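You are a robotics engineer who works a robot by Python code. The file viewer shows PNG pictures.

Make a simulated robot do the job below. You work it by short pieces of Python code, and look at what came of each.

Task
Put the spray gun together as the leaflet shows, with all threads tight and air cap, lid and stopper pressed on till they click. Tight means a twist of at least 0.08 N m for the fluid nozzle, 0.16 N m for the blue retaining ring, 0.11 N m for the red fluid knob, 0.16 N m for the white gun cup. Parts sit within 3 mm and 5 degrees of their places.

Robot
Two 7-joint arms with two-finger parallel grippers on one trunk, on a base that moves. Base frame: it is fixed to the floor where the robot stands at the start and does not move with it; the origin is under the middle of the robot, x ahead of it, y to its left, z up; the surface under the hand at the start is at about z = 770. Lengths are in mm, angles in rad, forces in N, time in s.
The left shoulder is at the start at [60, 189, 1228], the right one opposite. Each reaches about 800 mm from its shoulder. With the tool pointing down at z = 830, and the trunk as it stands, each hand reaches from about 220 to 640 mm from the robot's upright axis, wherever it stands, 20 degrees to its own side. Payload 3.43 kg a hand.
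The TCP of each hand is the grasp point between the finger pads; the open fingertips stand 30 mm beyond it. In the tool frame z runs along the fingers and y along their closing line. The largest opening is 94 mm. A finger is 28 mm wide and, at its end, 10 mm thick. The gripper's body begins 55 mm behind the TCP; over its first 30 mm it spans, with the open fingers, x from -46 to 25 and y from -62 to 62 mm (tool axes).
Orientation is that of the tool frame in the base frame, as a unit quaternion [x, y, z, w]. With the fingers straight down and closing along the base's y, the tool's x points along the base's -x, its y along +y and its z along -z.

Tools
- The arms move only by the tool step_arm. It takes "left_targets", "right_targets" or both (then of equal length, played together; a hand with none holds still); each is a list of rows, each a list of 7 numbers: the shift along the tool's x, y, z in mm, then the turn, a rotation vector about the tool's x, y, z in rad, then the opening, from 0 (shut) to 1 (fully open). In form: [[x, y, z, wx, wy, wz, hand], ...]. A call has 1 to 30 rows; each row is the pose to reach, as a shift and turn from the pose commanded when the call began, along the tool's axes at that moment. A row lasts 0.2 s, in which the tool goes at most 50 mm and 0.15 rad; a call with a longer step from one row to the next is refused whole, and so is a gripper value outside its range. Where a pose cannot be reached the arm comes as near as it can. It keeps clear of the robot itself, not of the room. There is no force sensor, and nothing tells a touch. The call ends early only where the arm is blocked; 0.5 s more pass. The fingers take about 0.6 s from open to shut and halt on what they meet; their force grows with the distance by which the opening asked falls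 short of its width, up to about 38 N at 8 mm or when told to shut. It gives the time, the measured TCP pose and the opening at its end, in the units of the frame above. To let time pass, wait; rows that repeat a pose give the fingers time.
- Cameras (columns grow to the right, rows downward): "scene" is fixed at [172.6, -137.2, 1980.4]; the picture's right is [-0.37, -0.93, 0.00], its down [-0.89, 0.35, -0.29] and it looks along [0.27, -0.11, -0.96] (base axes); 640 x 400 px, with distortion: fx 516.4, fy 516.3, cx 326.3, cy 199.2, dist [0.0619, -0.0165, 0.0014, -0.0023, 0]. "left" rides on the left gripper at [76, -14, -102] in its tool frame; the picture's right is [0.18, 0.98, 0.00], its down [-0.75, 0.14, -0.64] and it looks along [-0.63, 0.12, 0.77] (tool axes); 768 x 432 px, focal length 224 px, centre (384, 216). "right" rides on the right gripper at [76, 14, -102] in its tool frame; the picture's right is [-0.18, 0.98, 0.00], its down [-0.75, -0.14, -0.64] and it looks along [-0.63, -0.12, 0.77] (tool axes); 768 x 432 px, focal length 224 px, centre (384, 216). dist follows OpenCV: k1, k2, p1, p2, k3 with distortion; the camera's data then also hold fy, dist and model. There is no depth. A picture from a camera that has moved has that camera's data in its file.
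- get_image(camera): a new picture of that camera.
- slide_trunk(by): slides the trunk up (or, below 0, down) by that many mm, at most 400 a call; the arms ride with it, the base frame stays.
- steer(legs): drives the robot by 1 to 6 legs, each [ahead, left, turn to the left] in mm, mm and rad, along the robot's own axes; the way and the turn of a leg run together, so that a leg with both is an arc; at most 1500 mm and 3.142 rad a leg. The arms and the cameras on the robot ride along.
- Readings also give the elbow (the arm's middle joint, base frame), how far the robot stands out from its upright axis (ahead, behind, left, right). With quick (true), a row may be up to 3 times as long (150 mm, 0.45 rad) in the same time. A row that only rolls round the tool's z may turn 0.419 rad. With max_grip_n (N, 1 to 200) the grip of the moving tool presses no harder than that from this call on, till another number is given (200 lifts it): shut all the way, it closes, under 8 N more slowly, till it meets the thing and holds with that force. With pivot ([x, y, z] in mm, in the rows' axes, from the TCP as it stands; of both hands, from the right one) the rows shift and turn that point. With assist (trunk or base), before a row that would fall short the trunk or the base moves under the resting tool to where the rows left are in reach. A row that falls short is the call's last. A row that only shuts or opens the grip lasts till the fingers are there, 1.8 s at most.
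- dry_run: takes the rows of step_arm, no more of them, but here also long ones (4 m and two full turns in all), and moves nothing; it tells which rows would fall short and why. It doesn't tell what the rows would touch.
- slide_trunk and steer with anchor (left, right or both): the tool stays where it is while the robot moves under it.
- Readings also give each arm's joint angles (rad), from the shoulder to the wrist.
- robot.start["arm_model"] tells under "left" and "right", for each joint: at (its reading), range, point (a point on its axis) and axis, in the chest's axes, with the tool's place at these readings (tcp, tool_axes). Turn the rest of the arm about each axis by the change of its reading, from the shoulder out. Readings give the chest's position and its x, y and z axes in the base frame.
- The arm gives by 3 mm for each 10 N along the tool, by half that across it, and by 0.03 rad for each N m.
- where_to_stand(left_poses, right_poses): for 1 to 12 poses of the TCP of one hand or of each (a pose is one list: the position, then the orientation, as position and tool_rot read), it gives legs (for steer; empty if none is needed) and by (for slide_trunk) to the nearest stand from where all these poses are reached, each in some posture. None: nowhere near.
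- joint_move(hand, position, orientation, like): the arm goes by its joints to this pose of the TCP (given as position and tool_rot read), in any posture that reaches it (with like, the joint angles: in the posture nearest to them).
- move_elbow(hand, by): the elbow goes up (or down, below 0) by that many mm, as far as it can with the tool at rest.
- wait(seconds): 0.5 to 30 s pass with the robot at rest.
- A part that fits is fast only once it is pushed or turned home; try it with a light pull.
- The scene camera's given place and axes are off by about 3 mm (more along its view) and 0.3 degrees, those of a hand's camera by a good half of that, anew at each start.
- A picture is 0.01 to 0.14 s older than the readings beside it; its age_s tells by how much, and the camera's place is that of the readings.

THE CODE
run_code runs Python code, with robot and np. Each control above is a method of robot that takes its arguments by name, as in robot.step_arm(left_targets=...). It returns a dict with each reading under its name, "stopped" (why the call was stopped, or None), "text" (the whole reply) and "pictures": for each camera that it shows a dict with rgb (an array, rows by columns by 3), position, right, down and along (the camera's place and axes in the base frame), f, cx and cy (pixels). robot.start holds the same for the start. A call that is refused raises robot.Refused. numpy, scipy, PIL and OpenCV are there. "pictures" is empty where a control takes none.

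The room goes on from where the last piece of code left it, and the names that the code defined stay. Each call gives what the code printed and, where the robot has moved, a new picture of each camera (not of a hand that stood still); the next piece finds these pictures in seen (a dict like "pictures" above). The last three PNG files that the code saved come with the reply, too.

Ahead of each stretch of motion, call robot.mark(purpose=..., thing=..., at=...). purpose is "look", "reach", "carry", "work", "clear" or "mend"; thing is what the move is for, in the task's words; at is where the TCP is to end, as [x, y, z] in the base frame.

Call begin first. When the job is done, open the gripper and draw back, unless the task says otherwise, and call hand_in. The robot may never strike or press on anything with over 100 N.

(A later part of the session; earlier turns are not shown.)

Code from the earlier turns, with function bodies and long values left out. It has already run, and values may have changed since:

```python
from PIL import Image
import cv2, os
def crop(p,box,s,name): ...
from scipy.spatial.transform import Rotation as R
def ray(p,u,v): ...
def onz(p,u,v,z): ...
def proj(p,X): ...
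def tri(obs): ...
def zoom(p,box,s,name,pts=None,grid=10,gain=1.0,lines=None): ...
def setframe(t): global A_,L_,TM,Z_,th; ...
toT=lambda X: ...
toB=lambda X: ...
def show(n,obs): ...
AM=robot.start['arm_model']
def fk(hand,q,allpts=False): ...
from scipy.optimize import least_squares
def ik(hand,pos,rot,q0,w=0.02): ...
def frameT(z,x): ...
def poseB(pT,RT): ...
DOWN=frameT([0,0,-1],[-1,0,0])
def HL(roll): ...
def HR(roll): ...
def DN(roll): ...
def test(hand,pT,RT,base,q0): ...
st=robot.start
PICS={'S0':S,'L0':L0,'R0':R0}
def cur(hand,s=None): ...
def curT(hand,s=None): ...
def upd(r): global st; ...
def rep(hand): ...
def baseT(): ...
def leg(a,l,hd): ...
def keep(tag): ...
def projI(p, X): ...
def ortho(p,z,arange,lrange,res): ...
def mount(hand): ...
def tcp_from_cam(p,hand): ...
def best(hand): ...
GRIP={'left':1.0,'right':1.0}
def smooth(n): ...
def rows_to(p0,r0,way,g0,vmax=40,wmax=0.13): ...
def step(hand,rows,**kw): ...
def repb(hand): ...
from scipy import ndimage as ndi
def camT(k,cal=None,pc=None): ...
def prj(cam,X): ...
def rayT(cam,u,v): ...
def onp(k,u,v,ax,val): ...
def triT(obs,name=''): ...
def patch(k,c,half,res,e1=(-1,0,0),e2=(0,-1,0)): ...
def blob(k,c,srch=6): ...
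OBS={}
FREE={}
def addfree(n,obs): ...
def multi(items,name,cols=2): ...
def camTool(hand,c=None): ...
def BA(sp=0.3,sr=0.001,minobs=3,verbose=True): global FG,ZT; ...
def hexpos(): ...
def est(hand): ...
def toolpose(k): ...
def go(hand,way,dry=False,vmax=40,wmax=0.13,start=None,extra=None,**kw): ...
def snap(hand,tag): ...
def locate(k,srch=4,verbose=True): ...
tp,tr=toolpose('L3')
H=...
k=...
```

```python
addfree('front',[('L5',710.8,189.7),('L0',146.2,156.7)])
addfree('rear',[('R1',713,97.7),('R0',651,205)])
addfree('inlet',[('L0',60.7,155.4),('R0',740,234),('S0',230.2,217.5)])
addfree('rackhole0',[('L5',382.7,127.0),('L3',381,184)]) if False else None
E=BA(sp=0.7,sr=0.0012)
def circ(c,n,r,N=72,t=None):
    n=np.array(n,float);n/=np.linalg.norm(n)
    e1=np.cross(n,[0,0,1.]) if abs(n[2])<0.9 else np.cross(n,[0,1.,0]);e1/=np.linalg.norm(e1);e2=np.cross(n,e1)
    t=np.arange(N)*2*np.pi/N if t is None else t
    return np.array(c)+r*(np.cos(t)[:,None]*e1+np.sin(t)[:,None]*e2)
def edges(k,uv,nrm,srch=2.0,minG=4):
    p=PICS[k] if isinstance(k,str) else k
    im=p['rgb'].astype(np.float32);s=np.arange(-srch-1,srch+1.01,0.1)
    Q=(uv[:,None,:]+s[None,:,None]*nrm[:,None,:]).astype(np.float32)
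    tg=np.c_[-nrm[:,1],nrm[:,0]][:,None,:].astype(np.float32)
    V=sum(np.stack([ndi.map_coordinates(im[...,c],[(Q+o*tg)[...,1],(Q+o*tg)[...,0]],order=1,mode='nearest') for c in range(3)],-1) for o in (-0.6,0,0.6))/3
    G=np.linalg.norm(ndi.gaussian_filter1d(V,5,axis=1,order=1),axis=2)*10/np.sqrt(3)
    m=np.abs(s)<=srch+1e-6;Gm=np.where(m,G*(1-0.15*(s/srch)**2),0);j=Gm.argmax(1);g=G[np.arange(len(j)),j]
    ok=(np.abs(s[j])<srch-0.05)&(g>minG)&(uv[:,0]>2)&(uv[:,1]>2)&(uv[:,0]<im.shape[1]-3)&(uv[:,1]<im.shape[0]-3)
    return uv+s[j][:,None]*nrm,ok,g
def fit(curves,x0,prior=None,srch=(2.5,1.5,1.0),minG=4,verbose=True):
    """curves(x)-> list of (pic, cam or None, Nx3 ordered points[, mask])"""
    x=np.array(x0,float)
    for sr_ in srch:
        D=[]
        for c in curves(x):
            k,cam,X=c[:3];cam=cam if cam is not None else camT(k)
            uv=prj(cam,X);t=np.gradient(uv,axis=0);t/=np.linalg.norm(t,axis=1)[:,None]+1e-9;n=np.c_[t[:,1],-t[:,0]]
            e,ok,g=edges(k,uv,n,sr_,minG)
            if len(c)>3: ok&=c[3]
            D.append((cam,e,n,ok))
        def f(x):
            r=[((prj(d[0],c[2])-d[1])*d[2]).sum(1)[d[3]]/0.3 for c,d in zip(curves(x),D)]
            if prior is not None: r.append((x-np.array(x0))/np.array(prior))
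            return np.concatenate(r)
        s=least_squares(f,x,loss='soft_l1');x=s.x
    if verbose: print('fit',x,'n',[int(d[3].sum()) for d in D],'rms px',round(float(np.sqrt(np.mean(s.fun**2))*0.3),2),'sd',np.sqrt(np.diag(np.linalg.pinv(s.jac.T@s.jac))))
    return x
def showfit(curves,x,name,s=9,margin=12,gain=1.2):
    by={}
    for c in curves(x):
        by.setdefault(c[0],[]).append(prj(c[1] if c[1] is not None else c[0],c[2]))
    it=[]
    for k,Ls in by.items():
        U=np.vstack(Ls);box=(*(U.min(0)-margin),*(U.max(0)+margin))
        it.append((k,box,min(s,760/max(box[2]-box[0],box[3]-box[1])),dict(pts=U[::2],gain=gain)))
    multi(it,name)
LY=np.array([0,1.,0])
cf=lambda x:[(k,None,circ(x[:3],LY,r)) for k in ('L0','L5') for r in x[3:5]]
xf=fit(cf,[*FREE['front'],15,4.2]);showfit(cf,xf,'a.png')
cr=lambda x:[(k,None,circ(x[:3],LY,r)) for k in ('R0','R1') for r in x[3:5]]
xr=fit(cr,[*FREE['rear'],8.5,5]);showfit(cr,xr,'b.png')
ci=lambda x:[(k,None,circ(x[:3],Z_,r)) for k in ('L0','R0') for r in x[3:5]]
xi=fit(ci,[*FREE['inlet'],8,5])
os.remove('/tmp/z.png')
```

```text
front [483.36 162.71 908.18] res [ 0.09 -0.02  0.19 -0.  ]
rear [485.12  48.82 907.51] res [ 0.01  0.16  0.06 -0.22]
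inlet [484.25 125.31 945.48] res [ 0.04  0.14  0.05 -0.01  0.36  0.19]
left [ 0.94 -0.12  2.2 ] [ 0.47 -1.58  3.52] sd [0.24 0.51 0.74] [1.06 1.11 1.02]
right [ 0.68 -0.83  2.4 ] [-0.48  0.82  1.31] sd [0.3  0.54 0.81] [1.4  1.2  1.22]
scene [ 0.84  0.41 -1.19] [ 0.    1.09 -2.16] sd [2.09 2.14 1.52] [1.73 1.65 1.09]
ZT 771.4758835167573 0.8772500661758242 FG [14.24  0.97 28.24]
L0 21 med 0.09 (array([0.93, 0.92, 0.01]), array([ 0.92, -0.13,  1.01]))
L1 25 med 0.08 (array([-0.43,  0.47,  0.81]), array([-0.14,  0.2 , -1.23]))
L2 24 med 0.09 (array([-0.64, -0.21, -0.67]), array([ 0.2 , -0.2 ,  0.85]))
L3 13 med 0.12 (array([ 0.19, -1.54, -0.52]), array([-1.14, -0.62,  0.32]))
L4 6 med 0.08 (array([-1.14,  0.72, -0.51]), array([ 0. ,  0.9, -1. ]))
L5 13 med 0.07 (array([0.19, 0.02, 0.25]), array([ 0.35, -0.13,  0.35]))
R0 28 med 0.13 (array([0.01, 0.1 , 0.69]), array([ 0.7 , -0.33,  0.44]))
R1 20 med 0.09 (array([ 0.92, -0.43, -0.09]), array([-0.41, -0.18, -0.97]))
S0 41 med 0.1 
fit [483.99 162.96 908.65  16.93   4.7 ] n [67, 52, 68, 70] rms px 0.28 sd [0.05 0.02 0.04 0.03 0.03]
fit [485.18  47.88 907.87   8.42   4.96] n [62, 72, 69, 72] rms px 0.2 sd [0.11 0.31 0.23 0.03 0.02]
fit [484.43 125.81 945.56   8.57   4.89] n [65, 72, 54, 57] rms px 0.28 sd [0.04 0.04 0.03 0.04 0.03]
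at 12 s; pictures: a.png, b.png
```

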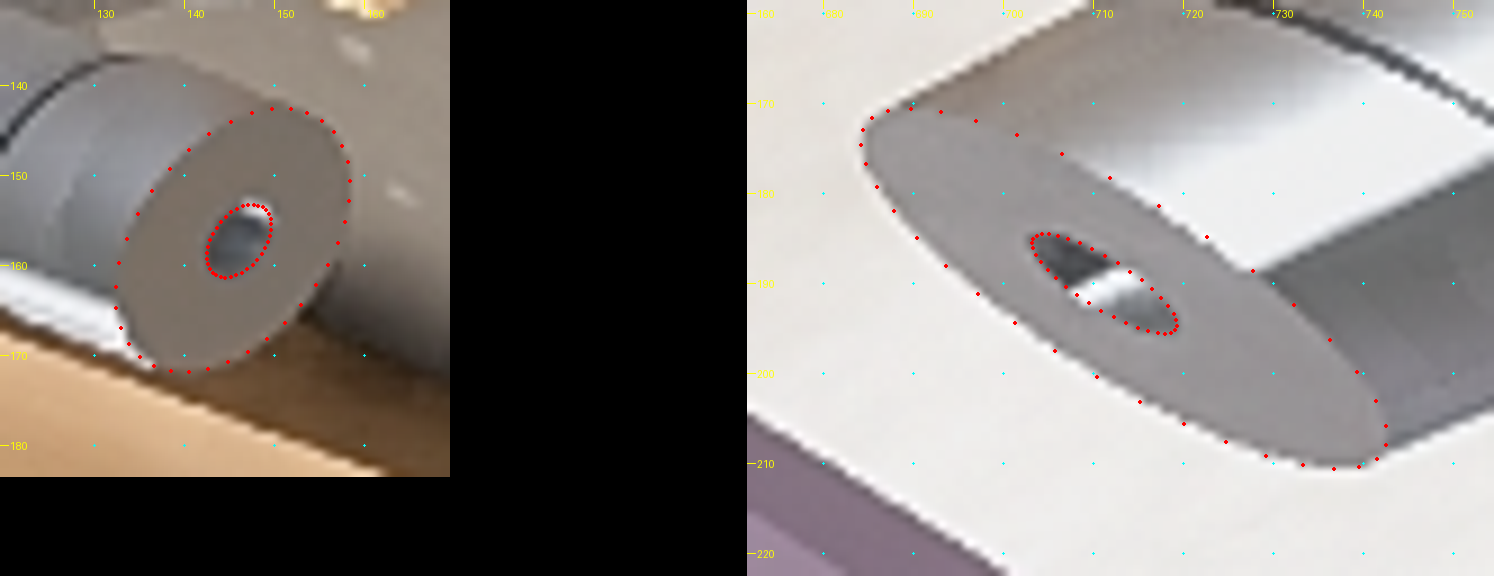

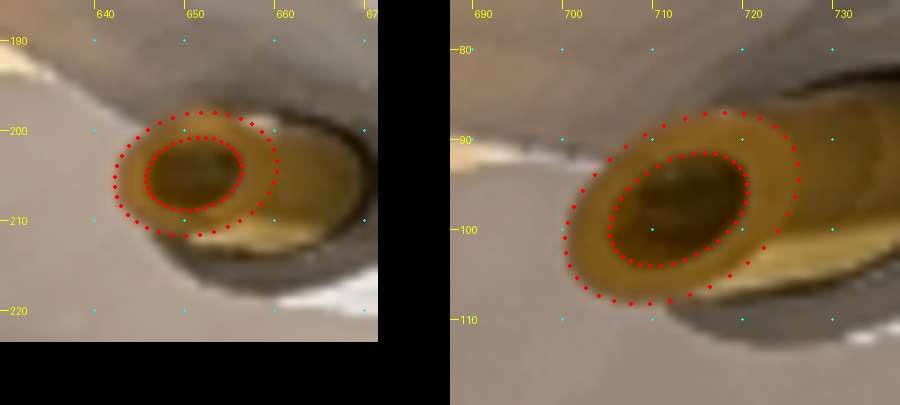

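```python
GF=np.array([483.8,162.9,908.4]);GR=np.array([485.15,48.3,907.7])
print('rack dir',triT([('L1',190.8,126.2),('S0',235,165),('L0',189.5,202)]),triT([('S0',280.3,164),('L0',112.3,174.5),('R1',561.5,193)]),FREE['nhole'])
GA=np.array([-0.008,1,0.003]);GA/=np.linalg.norm(GA)
def HL(roll): return frameT(-GA,[0,0,1])@R.from_rotvec([0,0,roll]).as_matrix()
def HR(roll): return frameT(GA,[0,0,1])@R.from_rotvec([0,0,roll]).as_matrix()
def chestT():
    C=np.array(st['chest axes']).T
    return toT(st['chest position']),TM.T@C
print(st['chest axes'],st['robot x, y, heading'],chestT()[1])
def fkT(hand,q):
    o,C=CH;p,r,pts,ax=fk(hand,q,True);return o+C@p,C@r,pts@C.T+o
def ikT(hand,p,r,q0,w=0.02):
    o,C=CH;return ik(hand,C.T@(np.array(p)-o),C.T@r,np.array(q0,float),w)
CH=chestT()
print(fkT('left',st['left_joint angles'])[:2],curT('left'))
```

```text
[654.08 147.33 801.63] res [ 0.3   0.08 -0.21  0.24 -0.47 -0.11]
 [656.85  36.31 801.84] res [ 0.36 -0.18 -0.1   0.68 -0.05 -0.8 ]
rack dir [654.08 147.33 801.63] [656.85  36.31 801.84] [654.05 247.23 801.93]
[[0.9383, -0.3459, -0.002], [0.3459, 0.9383, 0.001], [0.0015, -0.0016, 1.0]] [191.5, 129.2, -0.352] [[ 1.   -0.01  0.  ]
 [ 0.01  1.   -0.  ]
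 [-0.    0.    1.  ]]
(array([651.94, 296.98, 932.68]), array([[ 0.49, -0.87, -0.  ],
       [-0.87, -0.49,  0.01],
       [-0.01, -0.  , -1.  ]])) (array([654.02, 297.17, 929.6 ]), array([[ 0.49, -0.87, -0.  ],
       [-0.87, -0.49,  0.01],
       [-0.01, -0.  , -1.  ]]))
at 12 s; pictures: none, as the robot has not moved
```

```python
def simjoint(hand,q0,q1,n=10):
    for s in np.linspace(0,1,n+1):
        q=np.array(q0)+s*(np.array(q1)-np.array(q0));p,r,pts=fkT(hand,q)
        print(round(s,2),'tip',np.round(p+r@[0,0,40]),'cam',np.round(p+r@[90,0,-105]),'wrist',np.round(pts[5]),'J56',q[4:6])
q0=np.array(st['left_joint angles'])
pre=GF+GA*62
for ro in (0.1,0.2,0.3,0.4):
    q1,e1,e2=ikT('left',pre,HL(ro),[0.15,1,0.6,1.5,-1.7,-1.6,2.8]);print(ro,q1,e1,e2)
q1,e1,e2=ikT('left',pre,HL(0.35),[0.15,1,0.6,1.5,-1.7,-1.6,2.8])
simjoint('left',q0,q1)
```

```text
0.1 [ 0.18  1.32  0.6   1.34 -1.75 -1.55  2.92] 0.0083138104240802 4.2631967698408586e-05
0.2 [ 0.18  1.31  0.61  1.33 -1.75 -1.55  2.83] 0.007657576047291681 3.664787900131021e-05
0.3 [ 0.18  1.31  0.63  1.32 -1.75 -1.55  2.73] 0.007167683196016955 3.3840853362727116e-05
0.4 [ 0.18  1.3   0.64  1.31 -1.75 -1.55  2.63] 0.006876545914949223 3.4954905481341265e-05
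0.0 tip [652. 297. 893.] cam [ 696.  218. 1037.] wrist [ 652.  296. 1138.] J56 [-0.01  0.58]
0.1 tip [682. 325. 868.] cam [ 697.  236. 1013.] wrist [ 645.  314. 1110.] J56 [-0.18  0.37]
0.2 tip [707. 337. 848.] cam [692. 248. 993.] wrist [ 635.  331. 1082.] J56 [-0.36  0.16]
0.3 tip [722. 334. 833.] cam [680. 255. 978.] wrist [ 622.  348. 1056.] J56 [-0.53 -0.06]
0.4 tip [724. 318. 821.] cam [659. 258. 966.] wrist [ 608.  364. 1031.] J56 [-0.71 -0.27]
0.5 tip [712. 292. 813.] cam [631. 259. 959.] wrist [ 591.  378. 1007.] J56 [-0.88 -0.48]
0.6 tip [686. 260. 812.] cam [596. 262. 957.] wrist [572. 392. 985.] J56 [-1.05 -0.7 ]
0.7 tip [645. 229. 820.] cam [558. 270. 961.] wrist [552. 404. 964.] J56 [-1.23 -0.91]
0.8 tip [595. 203. 838.] cam [519. 283. 969.] wrist [530. 414. 944.] J56 [-1.4  -1.12]
0.9 tip [539. 187. 869.] cam [483. 303. 981.] wrist [506. 423. 926.] J56 [-1.58 -1.34]
1.0 tip [484. 185. 908.] cam [452. 329. 993.] wrist [482. 430. 909.] J56 [-1.75 -1.55]
at 12 s; pictures: none, as the robot has not moved
```

```python
def ik2(hand,p,r,q0):
    o,C=CH;pos=C.T@(np.array(p)-o);rot=C.T@r
    lo,hi=np.array(AM[hand]['range']).T;q0=np.clip(q0,lo+1e-3,hi-1e-3);w=np.array([1,1,4,1,1,1,1])*0.02
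    def f(q):
        p_,r_=fk(hand,q);return np.r_[(p_-pos)/100,R.from_matrix(r_@rot.T).as_rotvec()*2,w*(q-q0)]
    s=least_squares(f,q0,bounds=(lo,hi));return s.x,np.linalg.norm(s.fun[:3])*100,np.linalg.norm(s.fun[3:6])/2
def simrows(hand,rows,p0,r0,q=None,tipz=40):
    q=np.array(st[hand+'_joint angles']) if q is None else q
    for i,w in enumerate(rows):
        p=p0+r0@w[:3];r=r0@R.from_rotvec(w[3:6]).as_matrix()
        q,e1,e2=ik2(hand,p,r,q)
        print(i,'tip',np.round(p+r@[0,0,tipz]),'cam',np.round(p+r@[90,0,-105]),'wr',np.round(p-205*r[:,2]),q,round(e1,1),round(e2,2))
    return q
from scipy.interpolate import CubicSpline
from scipy.spatial.transform import RotationSpline
def spline_rows(p0,r0,way,g0,vmax=42,wmax=0.14,ease=True):
    ps=np.array([p0]+[w[0] for w in way],float);rs=R.from_matrix([r0]+[w[1] for w in way]);gs=[g0]
    for w in way: gs.append(w[2] if len(w)>2 and w[2] is not None else gs[-1])
    c=[max(np.linalg.norm(ps[i+1]-ps[i])/vmax,(rs[i].inv()*rs[i+1]).magnitude()/wmax,1e-2) for i in range(len(way))]
    t=np.r_[0,np.cumsum(c)];Pp=CubicSpline(t,ps,bc_type='natural');Rr=RotationSpline(t,rs)
    tt=np.linspace(0,t[-1],400);pp=Pp(tt);rr=Rr(tt)
    cost=np.r_[0,np.cumsum(np.maximum(np.linalg.norm(np.diff(pp,axis=0),axis=1)/vmax,(rr[:-1].inv()*rr[1:]).magnitude()/wmax))]
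    n=int(np.ceil(cost[-1]))+ (2 if ease else 0)
    w=np.ones(n)
    if ease and n>5: w[0]=0.45;w[1]=0.85;w[-1]=0.3;w[-2]=0.65;w[-3]=0.9
    s=np.interp(np.cumsum(w)/w.sum()*cost[-1],cost,tt)
    return [[*map(float,r0.T@(Pp(x)-p0)),*map(float,R.from_matrix(r0.T@Rr(x).as_matrix()).as_rotvec()),float(np.clip(np.interp(x,t,gs),0,1))] for x in s]
def shoulderT(hand):
    o,C=CH;return o+C@np.array(AM[hand]['point'][1])
def inplane(hand,wr,pitch,j7,side=0.):
    """tool pose with wrist at wr, pitched outward in the arm's plane, then swung sideways by side (to the left > 0)"""
    sh=shoulderT(hand);az=np.arctan2(wr[1]-sh[1],wr[0]-sh[0])
    Rz=R.from_rotvec([0,0,az]).as_matrix()
    r=Rz@R.from_rotvec([0,-pitch,0]).as_matrix()@DOWN@R.from_rotvec([side,0,0]).as_matrix()@R.from_rotvec([0,0,-j7 if hand=='left' else j7]).as_matrix()
    return np.array(wr)+205*r[:,2],r
p0,r0=toolpose('L5')
way=[inplane('left',[540,345,1115],0.35,2.3),inplane('left',[455,385,1050],0.8,2.3),(pre,HL(0.3))]
rows=spline_rows(p0,r0,way,0.0);simrows('left',rows,p0,r0);print(robot.dry_run(left_targets=rows)['text'])
```

```text
0 tip [648. 303. 891.] cam [ 686.  226. 1038.] wr [ 635.  304. 1135.] [-0.17  0.89  0.31  1.43 -0.01  0.46  2.27] 0.0 0.0
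1 tip [637. 315. 888.] cam [ 662.  242. 1041.] wr [ 598.  320. 1130.] [-0.15  0.83  0.31  1.62 -0.    0.22  2.28] 0.0 0.0
2 tip [627. 329. 886.] cam [ 636.  261. 1042.] wr [ 559.  337. 1121.] [-0.11  0.8   0.32  1.79 -0.04 -0.05  2.34] 0.0 0.0
3 tip [623. 345. 884.] cam [ 616.  278. 1041.] wr [ 526.  351. 1109.] [-0.08  0.8   0.33  1.91  0.01 -0.31  2.29] 0.0 0.0
4 tip [623. 361. 882.] cam [ 600.  293. 1037.] wr [ 499.  362. 1093.] [-0.05  0.84  0.34  1.99  0.04 -0.56  2.28] 0.0 0.0
5 tip [627. 377. 881.] cam [ 586.  307. 1031.] wr [ 477.  372. 1074.] [-0.02  0.9   0.34  2.04  0.04 -0.8   2.29] 0.0 0.0
6 tip [630. 391. 879.] cam [ 572.  321. 1024.] wr [ 456.  384. 1052.] [ 0.02  0.98  0.35  2.06  0.01 -1.03  2.3 ] 0.0 0.0
7 tip [631. 397. 879.] cam [ 553.  335. 1018.] wr [ 437.  402. 1029.] [ 0.1   1.06  0.35  2.06 -0.11 -1.24  2.31] 0.0 0.0
8 tip [625. 391. 878.] cam [ 533.  346. 1015.] wr [ 423.  423. 1013.] [ 0.19  1.12  0.36  2.05 -0.31 -1.36  2.29] 0.0 0.0
9 tip [617. 378. 879.] cam [ 517.  353. 1015.] wr [ 416.  441. 1003.] [ 0.28  1.16  0.36  2.03 -0.51 -1.39  2.28] 0.0 0.0
10 tip [608. 363. 880.] cam [ 504.  358. 1015.] wr [413. 456. 996.] [ 0.34  1.18  0.36  2.   -0.7  -1.37  2.28] 0.0 0.0
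11 tip [597. 346. 882.] cam [ 493.  362. 1016.] wr [414. 468. 989.] [ 0.39  1.2   0.36  1.96 -0.88 -1.35  2.3 ] 0.0 0.0
12 tip [586. 328. 884.] cam [ 484.  365. 1016.] wr [418. 477. 982.] [ 0.42  1.22  0.35  1.92 -1.05 -1.32  2.35] 0.0 0.0
13 tip [573. 309. 886.] cam [ 477.  366. 1015.] wr [424. 483. 974.] [ 0.43  1.24  0.35  1.87 -1.2  -1.31  2.41] 0.0 0.0
14 tip [560. 290. 889.] cam [ 472.  365. 1014.] wr [433. 485. 966.] [ 0.42  1.27  0.35  1.82 -1.34 -1.31  2.47] 0.0 0.0
15 tip [546. 270. 892.] cam [ 468.  363. 1012.] wr [443. 483. 956.] [ 0.4   1.29  0.35  1.76 -1.46 -1.33  2.54] 0.0 0.0
16 tip [531. 249. 896.] cam [ 465.  358. 1009.] wr [453. 476. 945.] [ 0.36  1.33  0.34  1.7  -1.56 -1.36  2.59] 0.0 0.0
17 tip [515. 228. 900.] cam [ 462.  351. 1005.] wr [464. 465. 934.] [ 0.31  1.36  0.34  1.64 -1.65 -1.41  2.63] 0.0 0.0
18 tip [501. 208. 904.] cam [ 460.  342. 1001.] wr [473. 451. 922.] [ 0.25  1.4   0.34  1.59 -1.71 -1.47  2.66] 0.0 0.0
19 tip [489. 192. 907.] cam [457. 334. 997.] wr [479. 437. 913.] [ 0.2   1.43  0.34  1.55 -1.74 -1.51  2.67] 0.0 0.0
20 tip [484. 185. 908.] cam [456. 329. 995.] wr [482. 430. 909.] [ 0.18  1.44  0.34  1.53 -1.75 -1.54  2.67] 0.0 0.0
every row is in reach
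at 12 s; pictures: scene
```

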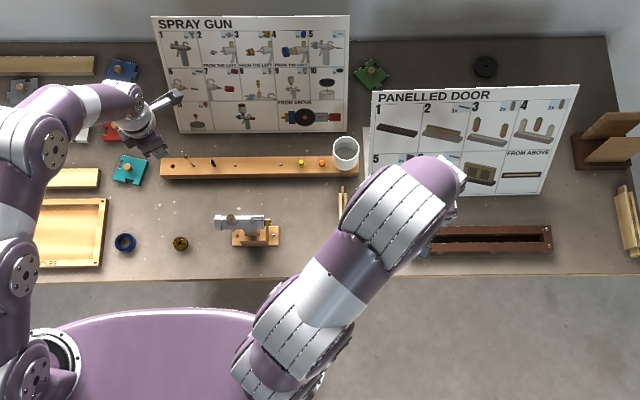

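```python
pre=GF+GA*64
way=[inplane('left',[570,335,1120],0.22,2.3),inplane('left',[505,370,1075],0.5,2.35,-0.08),(pre,HL(0.15))]
rows=spline_rows(p0,r0,way,0.0);simrows('left',rows,p0,r0);print(robot.dry_run(left_targets=rows)['text'])
```

```text
0 tip [645. 304. 890.] cam [ 684.  227. 1037.] wr [ 633.  305. 1134.] [-0.17  0.89  0.31  1.44 -0.01  0.45  2.27] 0.0 0.0
1 tip [630. 318. 885.] cam [ 658.  246. 1037.] wr [ 594.  323. 1127.] [-0.14  0.83  0.32  1.63  0.02  0.21  2.27] 0.0 0.0
2 tip [621. 338. 878.] cam [ 635.  268. 1033.] wr [ 557.  341. 1115.] [-0.1   0.82  0.32  1.8   0.14 -0.06  2.17] 0.0 0.0
3 tip [619. 361. 870.] cam [ 622.  289. 1025.] wr [ 530.  355. 1098.] [-0.07  0.84  0.33  1.88  0.16 -0.29  2.18] 0.0 0.0
4 tip [622. 385. 862.] cam [ 611.  310. 1015.] wr [ 508.  368. 1078.] [-0.03  0.89  0.33  1.94  0.16 -0.51  2.21] 0.0 0.0
5 tip [623. 405. 853.] cam [ 595.  332. 1005.] wr [ 483.  389. 1054.] [ 0.04  0.97  0.34  1.97  0.06 -0.75  2.28] 0.0 0.0
6 tip [618. 408. 848.] cam [ 574.  349. 1002.] wr [ 461.  414. 1037.] [ 0.14  1.03  0.34  2.   -0.15 -0.92  2.35] 0.0 0.0
7 tip [611. 399. 848.] cam [ 556.  358. 1004.] wr [ 448.  436. 1027.] [ 0.22  1.07  0.34  2.01 -0.37 -1.    2.39] 0.0 0.0
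8 tip [603. 385. 849.] cam [ 541.  365. 1006.] wr [ 440.  453. 1019.] [ 0.3   1.09  0.34  1.99 -0.57 -1.04  2.43] 0.0 0.0
9 tip [594. 370. 851.] cam [ 528.  369. 1009.] wr [ 436.  467. 1012.] [ 0.35  1.12  0.34  1.97 -0.76 -1.05  2.47] 0.0 0.0
10 tip [584. 353. 855.] cam [ 517.  372. 1011.] wr [ 436.  479. 1003.] [ 0.39  1.15  0.34  1.94 -0.95 -1.07  2.53] 0.0 0.0
11 tip [574. 335. 859.] cam [ 508.  374. 1012.] wr [438. 487. 994.] [ 0.42  1.17  0.34  1.9  -1.12 -1.08  2.59] 0.0 0.0
12 tip [563. 316. 864.] cam [ 500.  374. 1012.] wr [442. 492. 984.] [ 0.43  1.21  0.34  1.85 -1.28 -1.12  2.65] 0.0 0.0
13 tip [551. 297. 870.] cam [ 494.  373. 1012.] wr [448. 493. 973.] [ 0.42  1.24  0.33  1.8  -1.42 -1.16  2.72] 0.0 0.0
14 tip [539. 276. 877.] cam [ 488.  369. 1010.] wr [455. 490. 961.] [ 0.4   1.28  0.33  1.74 -1.53 -1.22  2.77] 0.0 0.0
15 tip [526. 255. 884.] cam [ 484.  364. 1008.] wr [463. 483. 949.] [ 0.37  1.32  0.33  1.69 -1.63 -1.29  2.8 ] 0.0 0.0
16 tip [512. 233. 892.] cam [ 479.  356. 1005.] wr [470. 470. 935.] [ 0.32  1.36  0.33  1.63 -1.69 -1.37  2.83] 0.0 0.0
17 tip [499. 212. 900.] cam [ 475.  346. 1002.] wr [477. 454. 923.] [ 0.26  1.4   0.33  1.58 -1.74 -1.45  2.83] 0.0 0.0
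18 tip [489. 195. 906.] cam [471. 337. 999.] wr [480. 440. 913.] [ 0.21  1.43  0.33  1.55 -1.75 -1.51  2.83] 0.0 0.0
19 tip [484. 187. 908.] cam [469. 332. 998.] wr [482. 432. 909.] [ 0.18  1.45  0.33  1.54 -1.76 -1.54  2.82] 0.0 0.0
every row is in reach
at 12 s; pictures: scene
```

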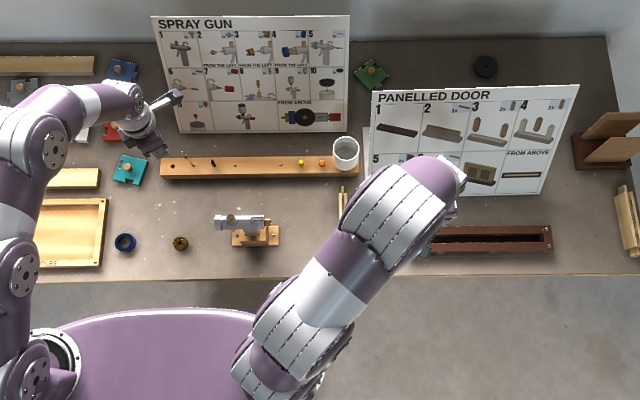

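```python
way=[inplane('left',[572,333,1128],0.24,2.3),inplane('left',[505,365,1092],0.55,2.35,-0.08),(pre,HL(0.15))]
rows=spline_rows(p0,r0,way,0.0);d=robot.dry_run(left_targets=rows)['text'];print(d)
if d.startswith('every'):
    robot.mark(purpose='carry',thing='fluid nozzle',at=list(toB(GF+GA*30)))
    step('left',rows);repb('left')
    k=snap('left','6');locate(k,6)
    zoom(PICS[k],(320,90,450,230),7,'a.png')
```

```text
every row is in reach
left T [482.61 227.72 909.1 ] rd [481.86 227.46 906.8 ] z [0.0087, -1.0, -0.0023] x [-0.1506, -0.0036, 0.9886] w 17.9 q [0.19, 1.445, 0.368, 1.499, -1.761, -1.536, 2.822] t 15.9
L6 n 7 ok 5 med 0.34 cor [-0.26 -0.53 -1.28] [-0.26 -0.34 -0.91] tool [482.29 227.17 907.84] [0.0078, -1.0, -0.002]
at 16 s; pictures: scene, left, a.png
```

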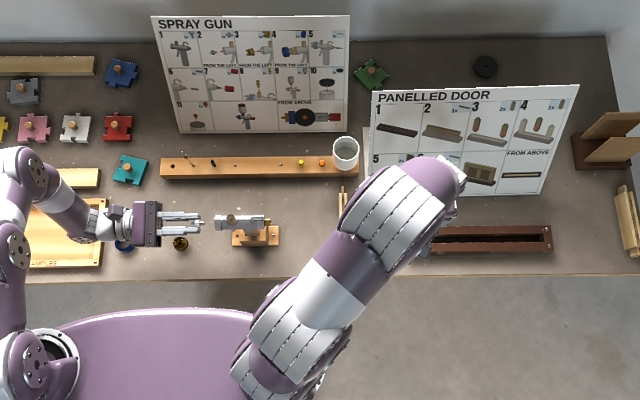

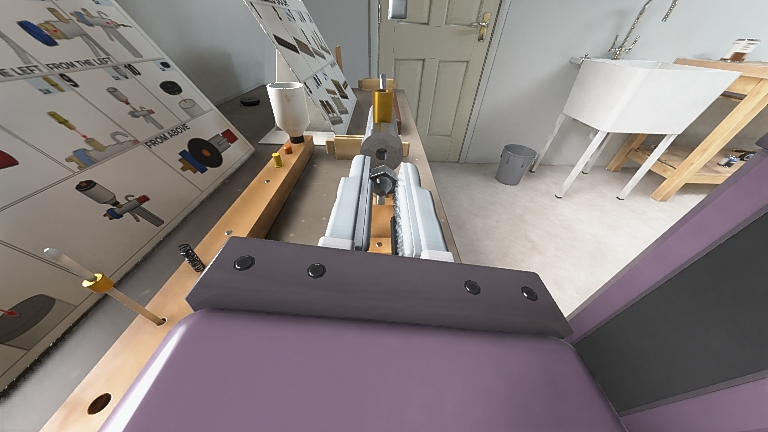

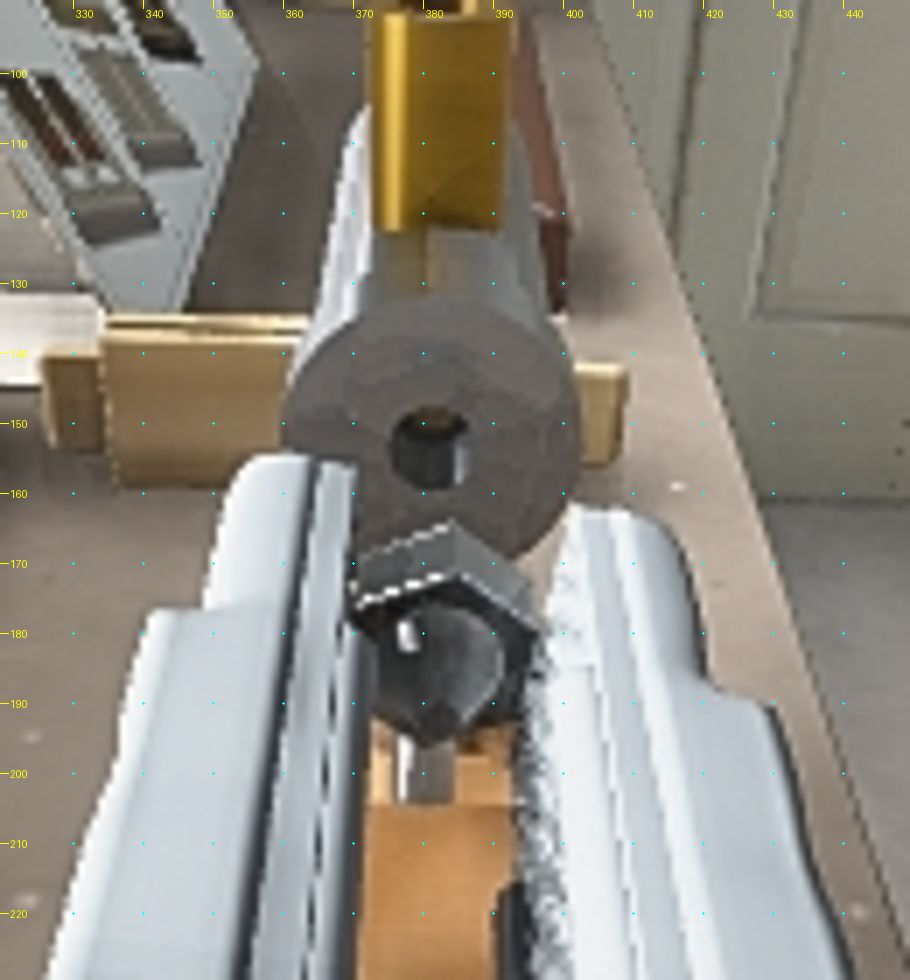

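```python
ct=camTool('left')
cf6=lambda x:[('L6',ct,circ(x[:3],[0,0,1],17.0),np.ones(72,bool)),('L6',ct,circ(x[:3],[0,0,1],4.65))]
tp,tr=toolpose('L6');x0=tr.T@(GF-tp);print('pred',x0)
def cf6(x):
    X=circ(x[:3],[0,0,1],17.0);uv=prj(ct,X)
    return [('L6',ct,X,(uv[:,1]<152)|((uv[:,0]>390)&(uv[:,0]<400))),('L6',ct,circ(x[:3],[0,0,1],4.65))]
x6=fit(cf6,x0);print('world',tp+tr@x6)
showfit(cf6,x6,'a.png',s=14)
def hexa(x,z,af=17.0,N=8):
    t=x[2]+np.arange(7)*np.pi/3;V=np.c_[x[0]+af/np.sqrt(3)*np.cos(t),x[1]+af/np.sqrt(3)*np.sin(t),np.full(7,z)]
    return [V[i]+np.linspace(0.15,0.85,N)[:,None]*(V[i+1]-V[i]) for i in range(6)]
def hx(x,k='L5'):
    b=hexa(x,x[3],x[5]);t=hexa(x,x[4],x[5])
    return [(k,ct,e) for e in (b[0],b[5],t[2],t[3])]+[(k,ct,circ([x[0],x[1],x[4]],[0,0,1],x[6])[45:66])]
xh=fit(hx,[0.3,0,0,30,21.5,17,6],prior=[2,2,0.1,0.3,0.7,0.3,1]);showfit(hx,xh,'b.png',s=14)
zoom(PICS['L6'],(190,40,370,180),8,'c.png',grid=0,gain=1.5)
```

```text
pred [ 0.53 -1.1  64.28]
fit [ 0.61 -0.93 64.96] n [36, 68] rms px 0.31 sd [0.2  0.06 0.48]
world [483.62 162.22 908.46]
fit [ 0.09  0.17 -0.03 30.13 20.71 16.22  6.02] n [8, 8, 8, 7, 21] rms px 0.2 sd [0.25 0.09 0.02 0.33 0.52 0.29 0.1 ]
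at 16 s; pictures: z.png, b.png, c.png
```

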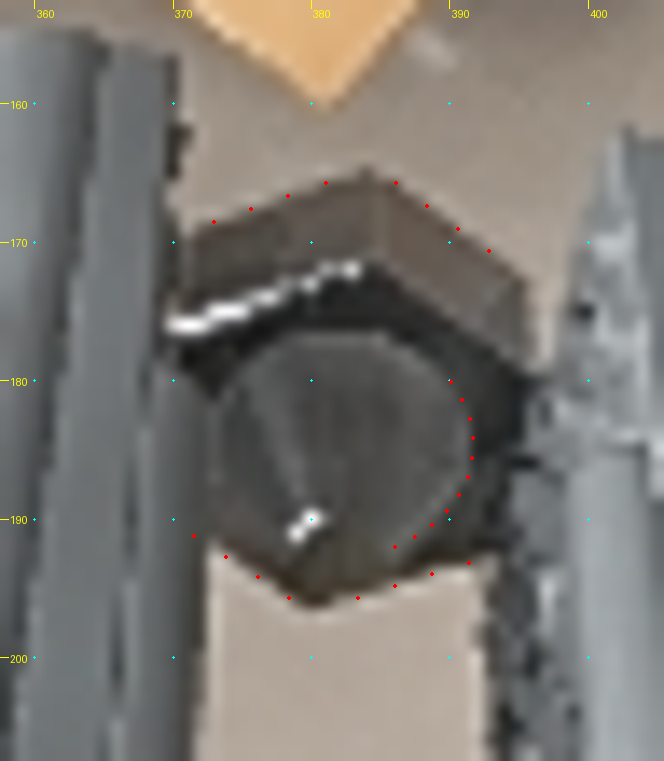

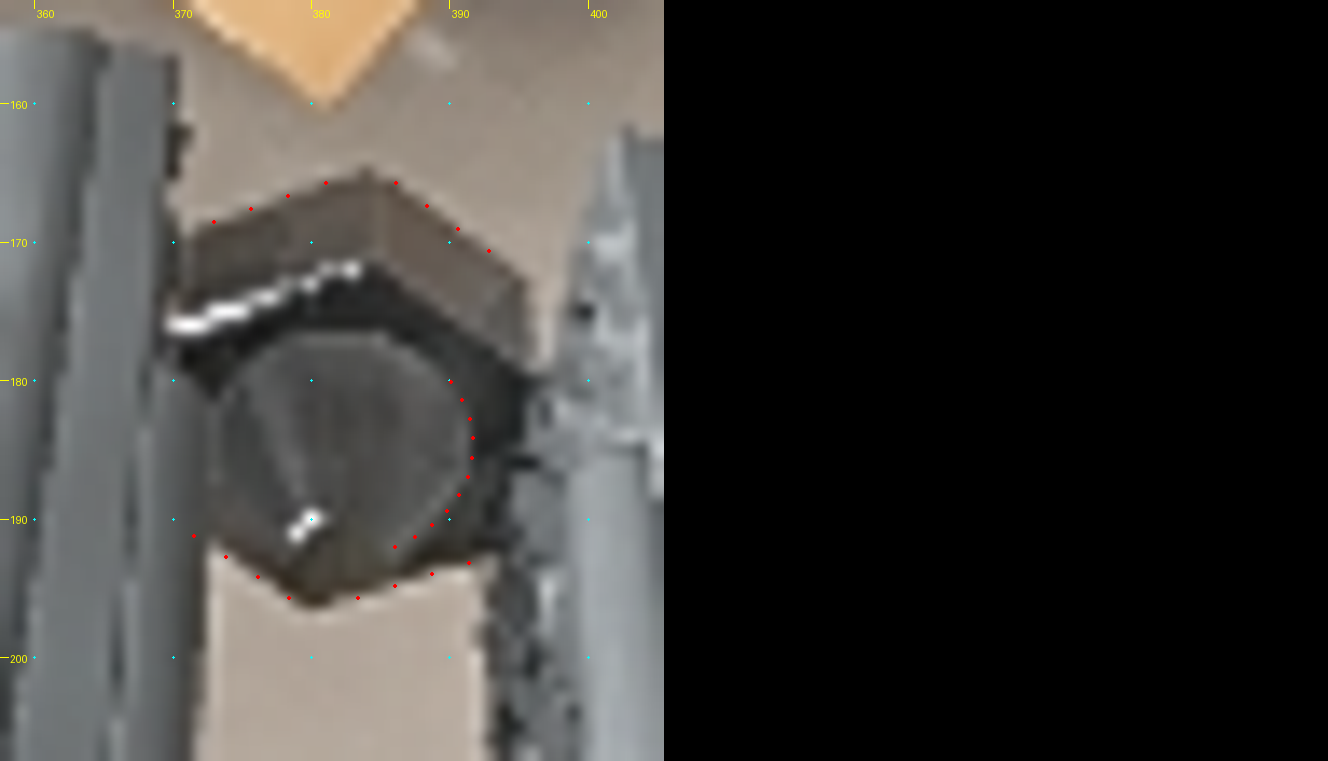

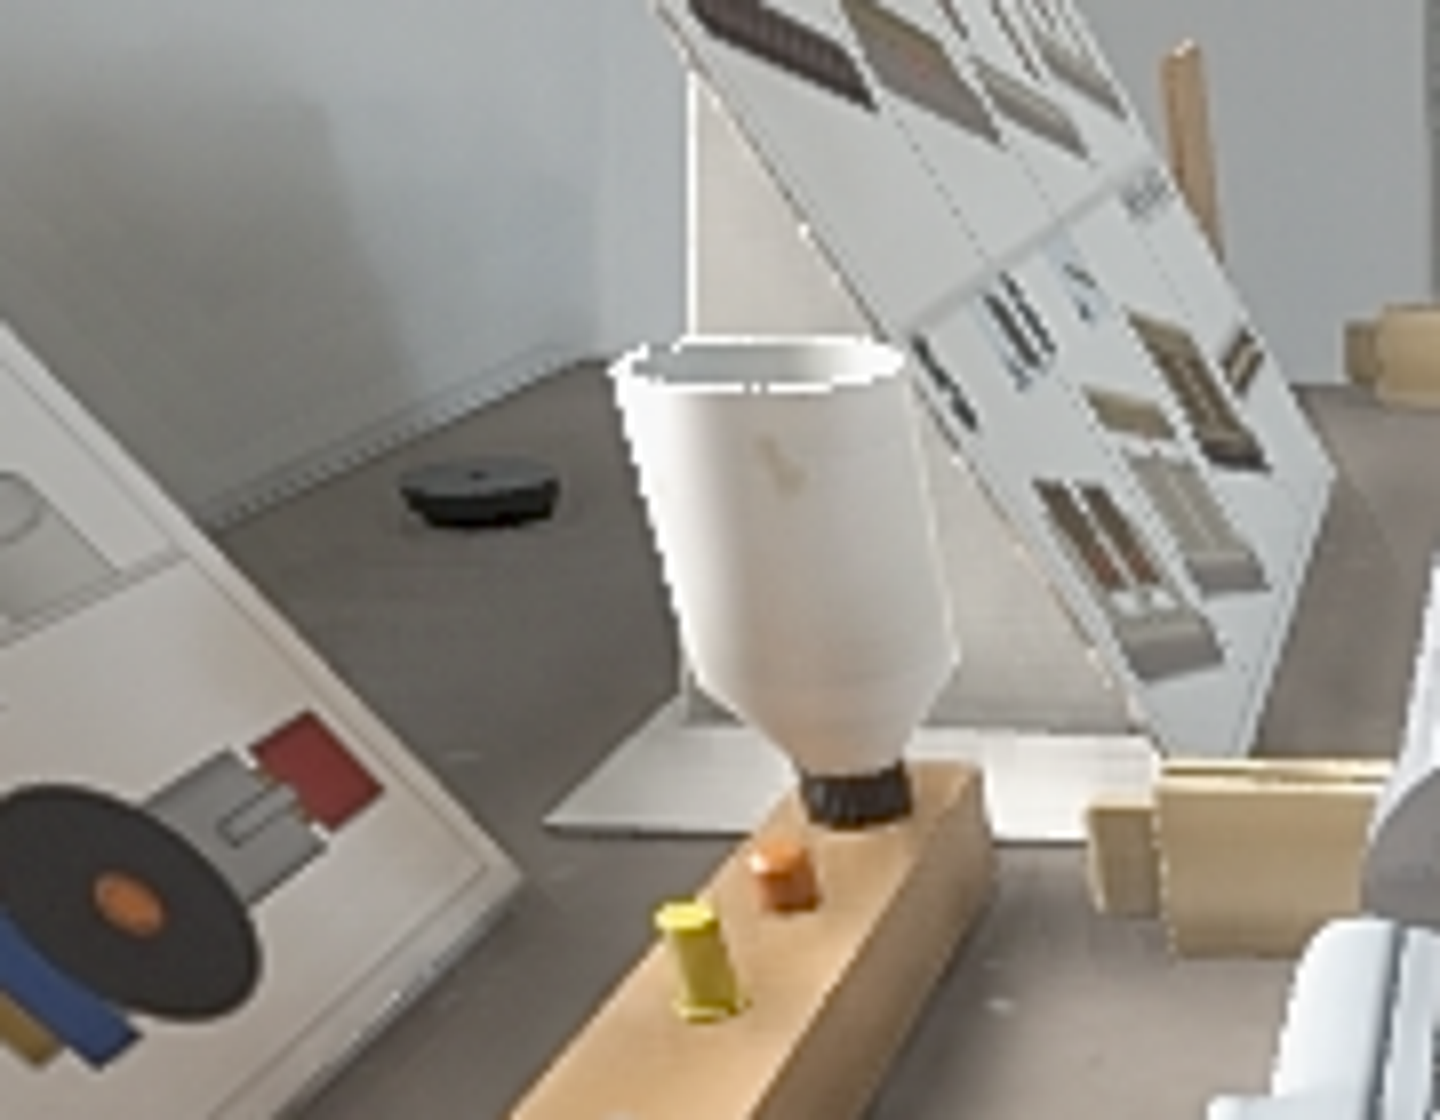

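```python
def multi(items,name,cols=2):
    ims=[]
    for it in items:
        k,box,s=it[:3];kw=it[3] if len(it)>3 else {}
        zoom(PICS[k] if isinstance(k,str) else k,box,s,'/tmp/z.bmp',**kw);ims.append(Image.open('/tmp/z.bmp').copy())
    cols=min(cols,len(ims))
    w=max(i.width for i in ims);h=max(i.height for i in ims);rows=(len(ims)+cols-1)//cols
    o=Image.new('RGB',(w*cols,h*rows))
    for j,i in enumerate(ims): o.paste(i,((j%cols)*w,(j//cols)*h))
    o.save(name)
def lin(hand,d,n,g=None,w=(0,0,0),**kw):
    g=GRIP[hand] if g is None else g;g0=GRIP[hand]
    return step(hand,[[*map(float,np.array(d)*s),*map(float,np.array(w)*s),float(g0+(g-g0)*s)] for s in smooth(n)],**kw)
lin('left',[0.45,-1.15,22.5],4);repb('left')
k=snap('left','7');locate(k)
sc=robot.get_image(camera='scene')['pictures']['scene']
multi([(k,(340,125,430,215),8),(sc,(185,200,245,245),12)],'a.png')
tp,tr=toolpose(k);print(tr.T@(GF-tp))
```

```text
left T [483.71 203.99 909.28] rd [483.24 204.23 907.3 ] z [0.0111, -0.9999, -0.0044] x [-0.1516, -0.0061, 0.9884] w 17.9 q [0.112, 1.438, 0.375, 1.51, -1.681, -1.546, 2.808] t 17.0
L7 n 5 ok 4 med 0.19 cor [-0.1  -0.18 -1.08] [-0.3   0.77 -0.88] tool [483.46 203.78 908.23] [0.0102, -0.9999, -0.0042]
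[ 0.35  0.02 40.88]
at 17 s; pictures: scene, left, a.png
```

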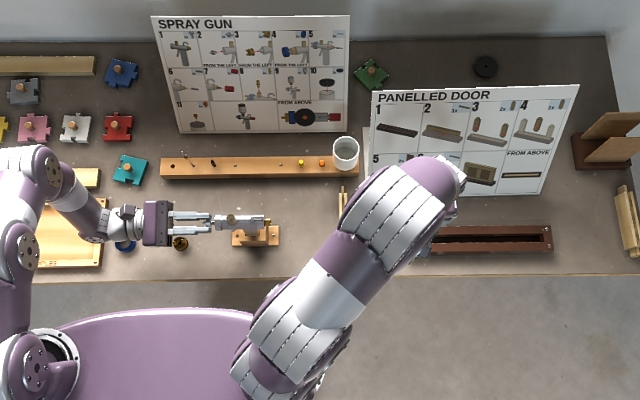

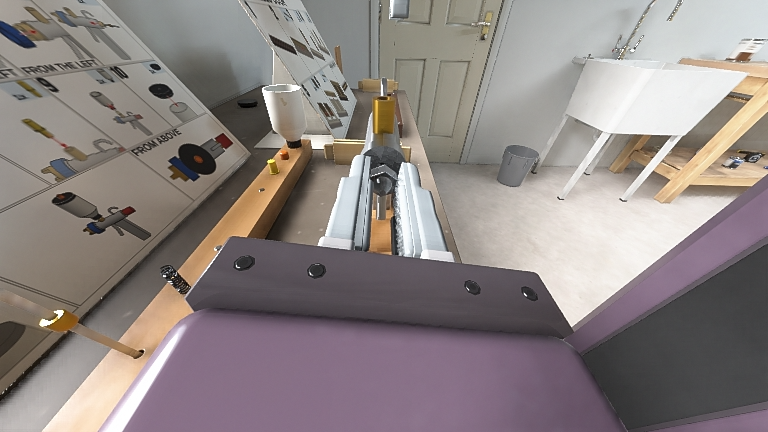

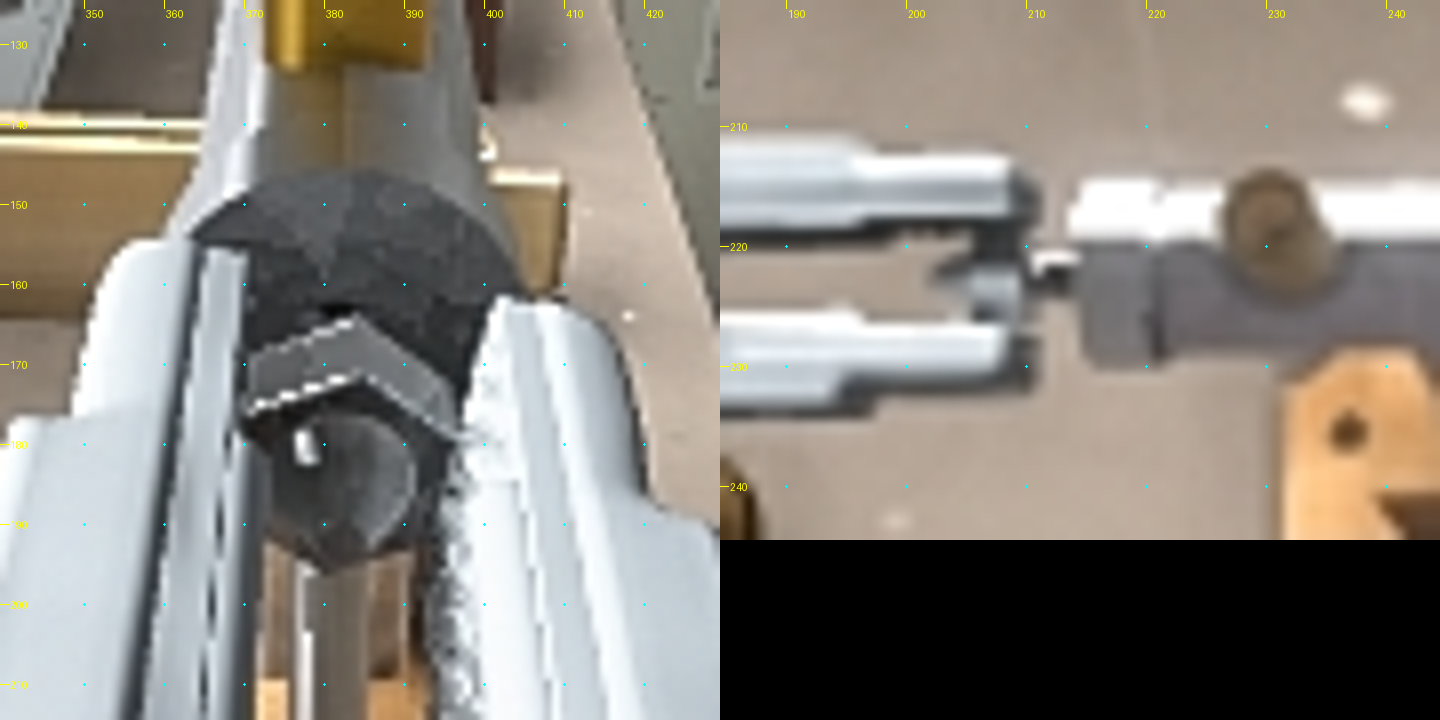

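```python
lin('left',[0.15,0,6],3);repb('left')
k=snap('left','8');locate(k)
sc=robot.get_image(camera='scene')['pictures']['scene']
multi([(k,(340,125,430,215),8),(sc,(185,200,245,245),12)],'a.png')
tp,tr=toolpose(k);print(tr.T@(GF-tp))
```

```text
left T [484.55 198.66 908.97] rd [484.04 198.75 907.3 ] z [0.0097, -0.9999, -0.0045] x [-0.1532, -0.0059, 0.9882] w 17.9 q [0.089, 1.433, 0.379, 1.515, -1.658, -1.55, 2.805] t 17.9
L8 n 3 ok 3 med 0.13 cor [-0.6  -0.89 -0.53] [-2.4   1.89 -0.87] tool [483.71 197.58 908.68] [0.0088, -1.0, -0.0021]
[-0.17  0.24 34.68]
at 18 s; pictures: scene, left, a.png
```

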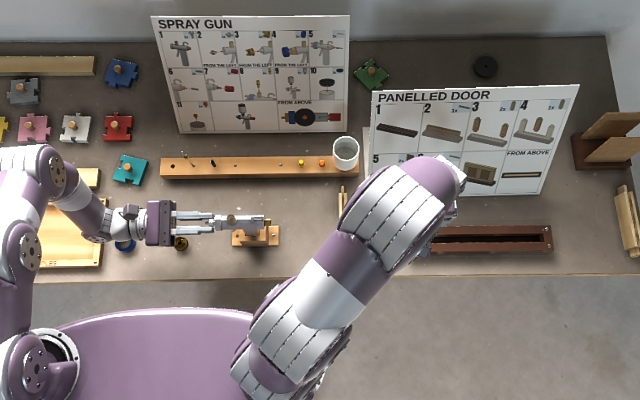

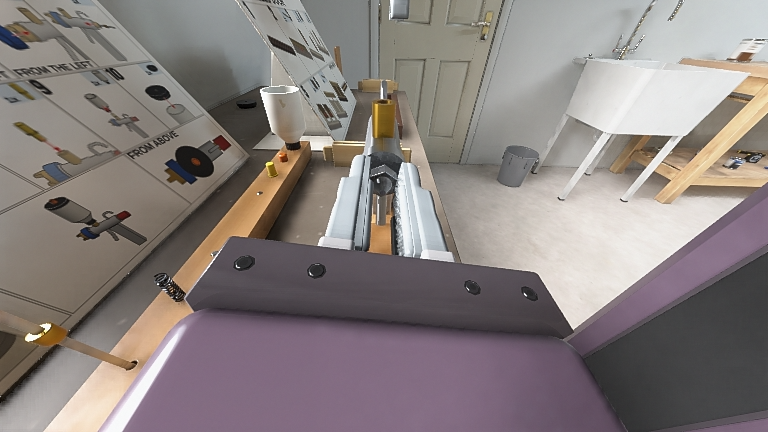

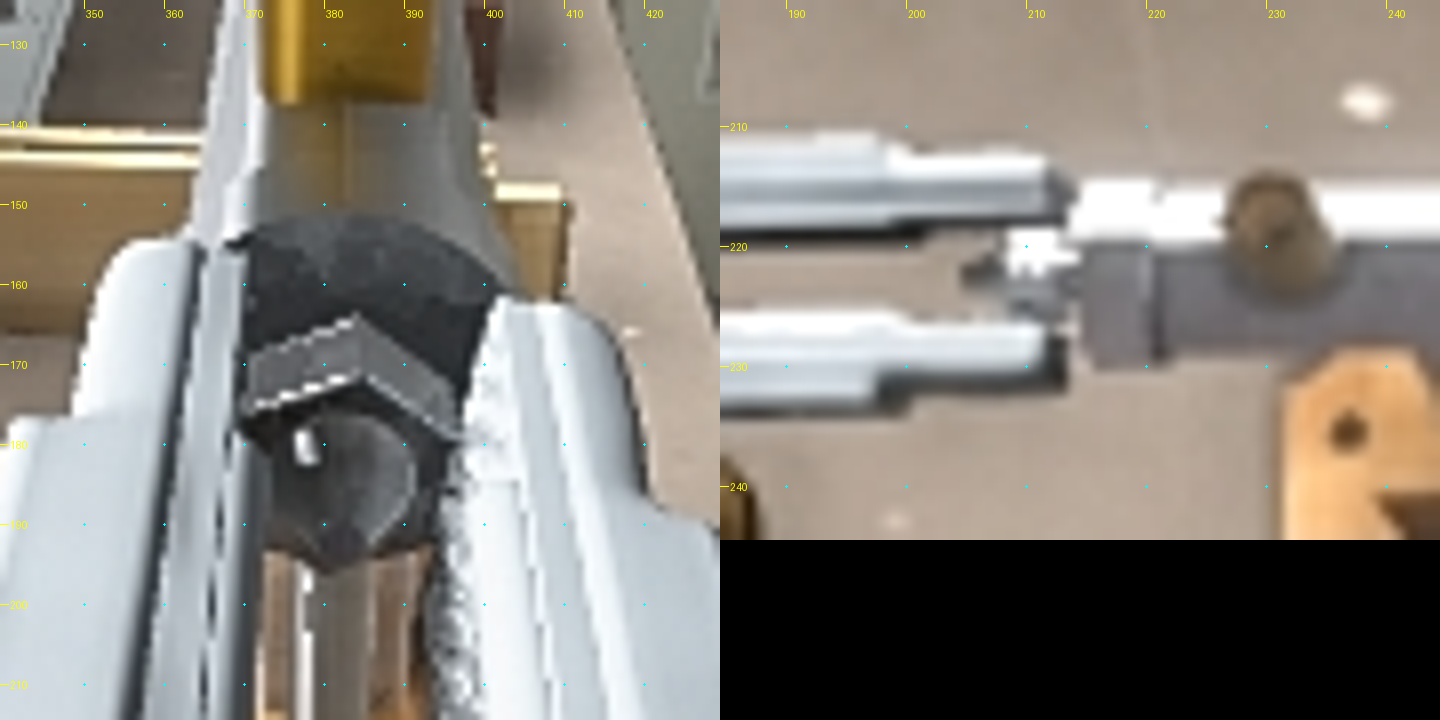

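```python
def facez(k,z0,r=17.0,xy=(0.1,0.15),lo=372,hi=397):
    ct=camTool(PICS[k]['hand'])
    def c(x):
        t=np.linspace(-0.7,0.7,40);X=np.c_[xy[0]+r*np.cos(t),xy[1]+r*np.sin(t),np.full(40,x[0])];uv=prj(ct,X)
        return [(k,ct,X,(uv[:,0]>lo)&(uv[:,0]<hi))]
    return fit(c,[z0],verbose=False)[0]
print(facez('L7',41),facez('L8',35))
lin('left',[0,0,3],2);repb('left')
k=snap('left','9');print(facez(k,33))
multi([(k,(340,125,430,215),8)],'a.png')
```

```text
41.57488220662223 33.174141355165524
left T [485.19 197.38 909.32] rd [483.29 197.08 907.5 ] z [0.0089, -0.9999, -0.0059] x [-0.1515, -0.0072, 0.9884] w 17.9 q [0.082, 1.433, 0.377, 1.515, -1.653, -1.55, 2.806] t 18.7
33.090069389583924
at 19 s; pictures: scene, a.png
```

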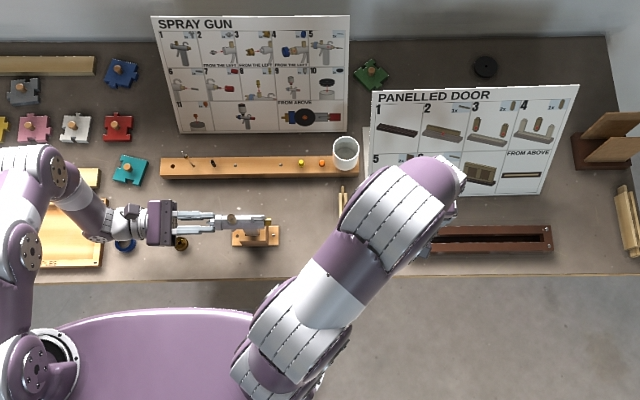

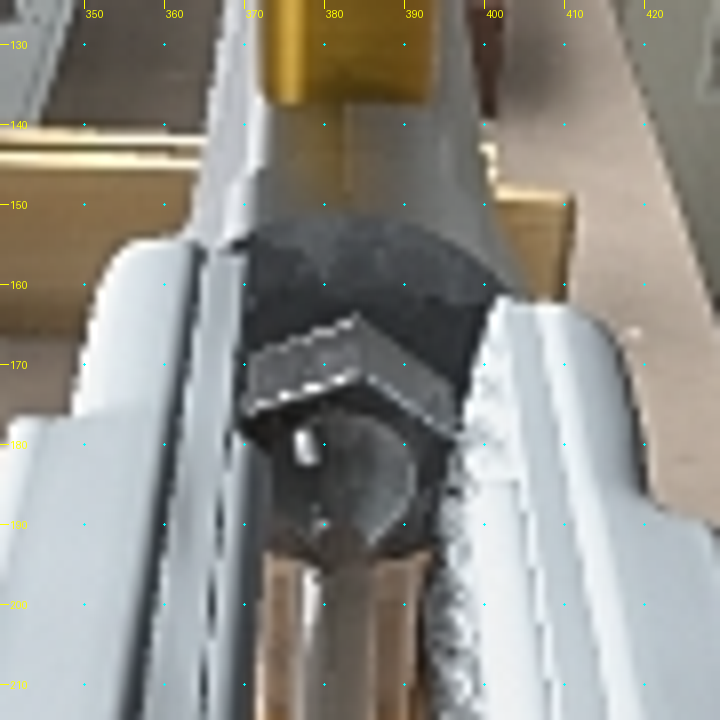

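```python
tp,tr=toolpose('L0')
pts=[tp+tr@np.array([x,-x*14.2/76.4,z]) for x in (76.4,90,100,110,120) for z in (-102,)]
tp2,tr2=toolpose('L2')
pts2=[tp2+tr2@np.array([x,-x*14.2/76.4,z]) for x in (76.4,90,100,110,120) for z in (-102,)]
multi([('S0',(40,270,120,350),9,dict(pts=prj('S0',pts))),('S2',(130,90,210,170),9,dict(pts=prj('S2',pts2)))],'a.png')
# air cap and ring
triT([('L2',581,128),('L5',502,194),('R0',709,173)],'cap top centre')
multi([('L2',(540,95,610,155),10),('L5',(475,170,525,220),12),('L3',(505,222,575,282),10),('R0',(675,150,735,190),12)],'b.png')
```

```text
cap top centre [468.27 270.71 788.58] res [-0.31 -0.63  0.54  3.93 -2.17 -0.09]
at 19 s; pictures: a.png, b.png
```

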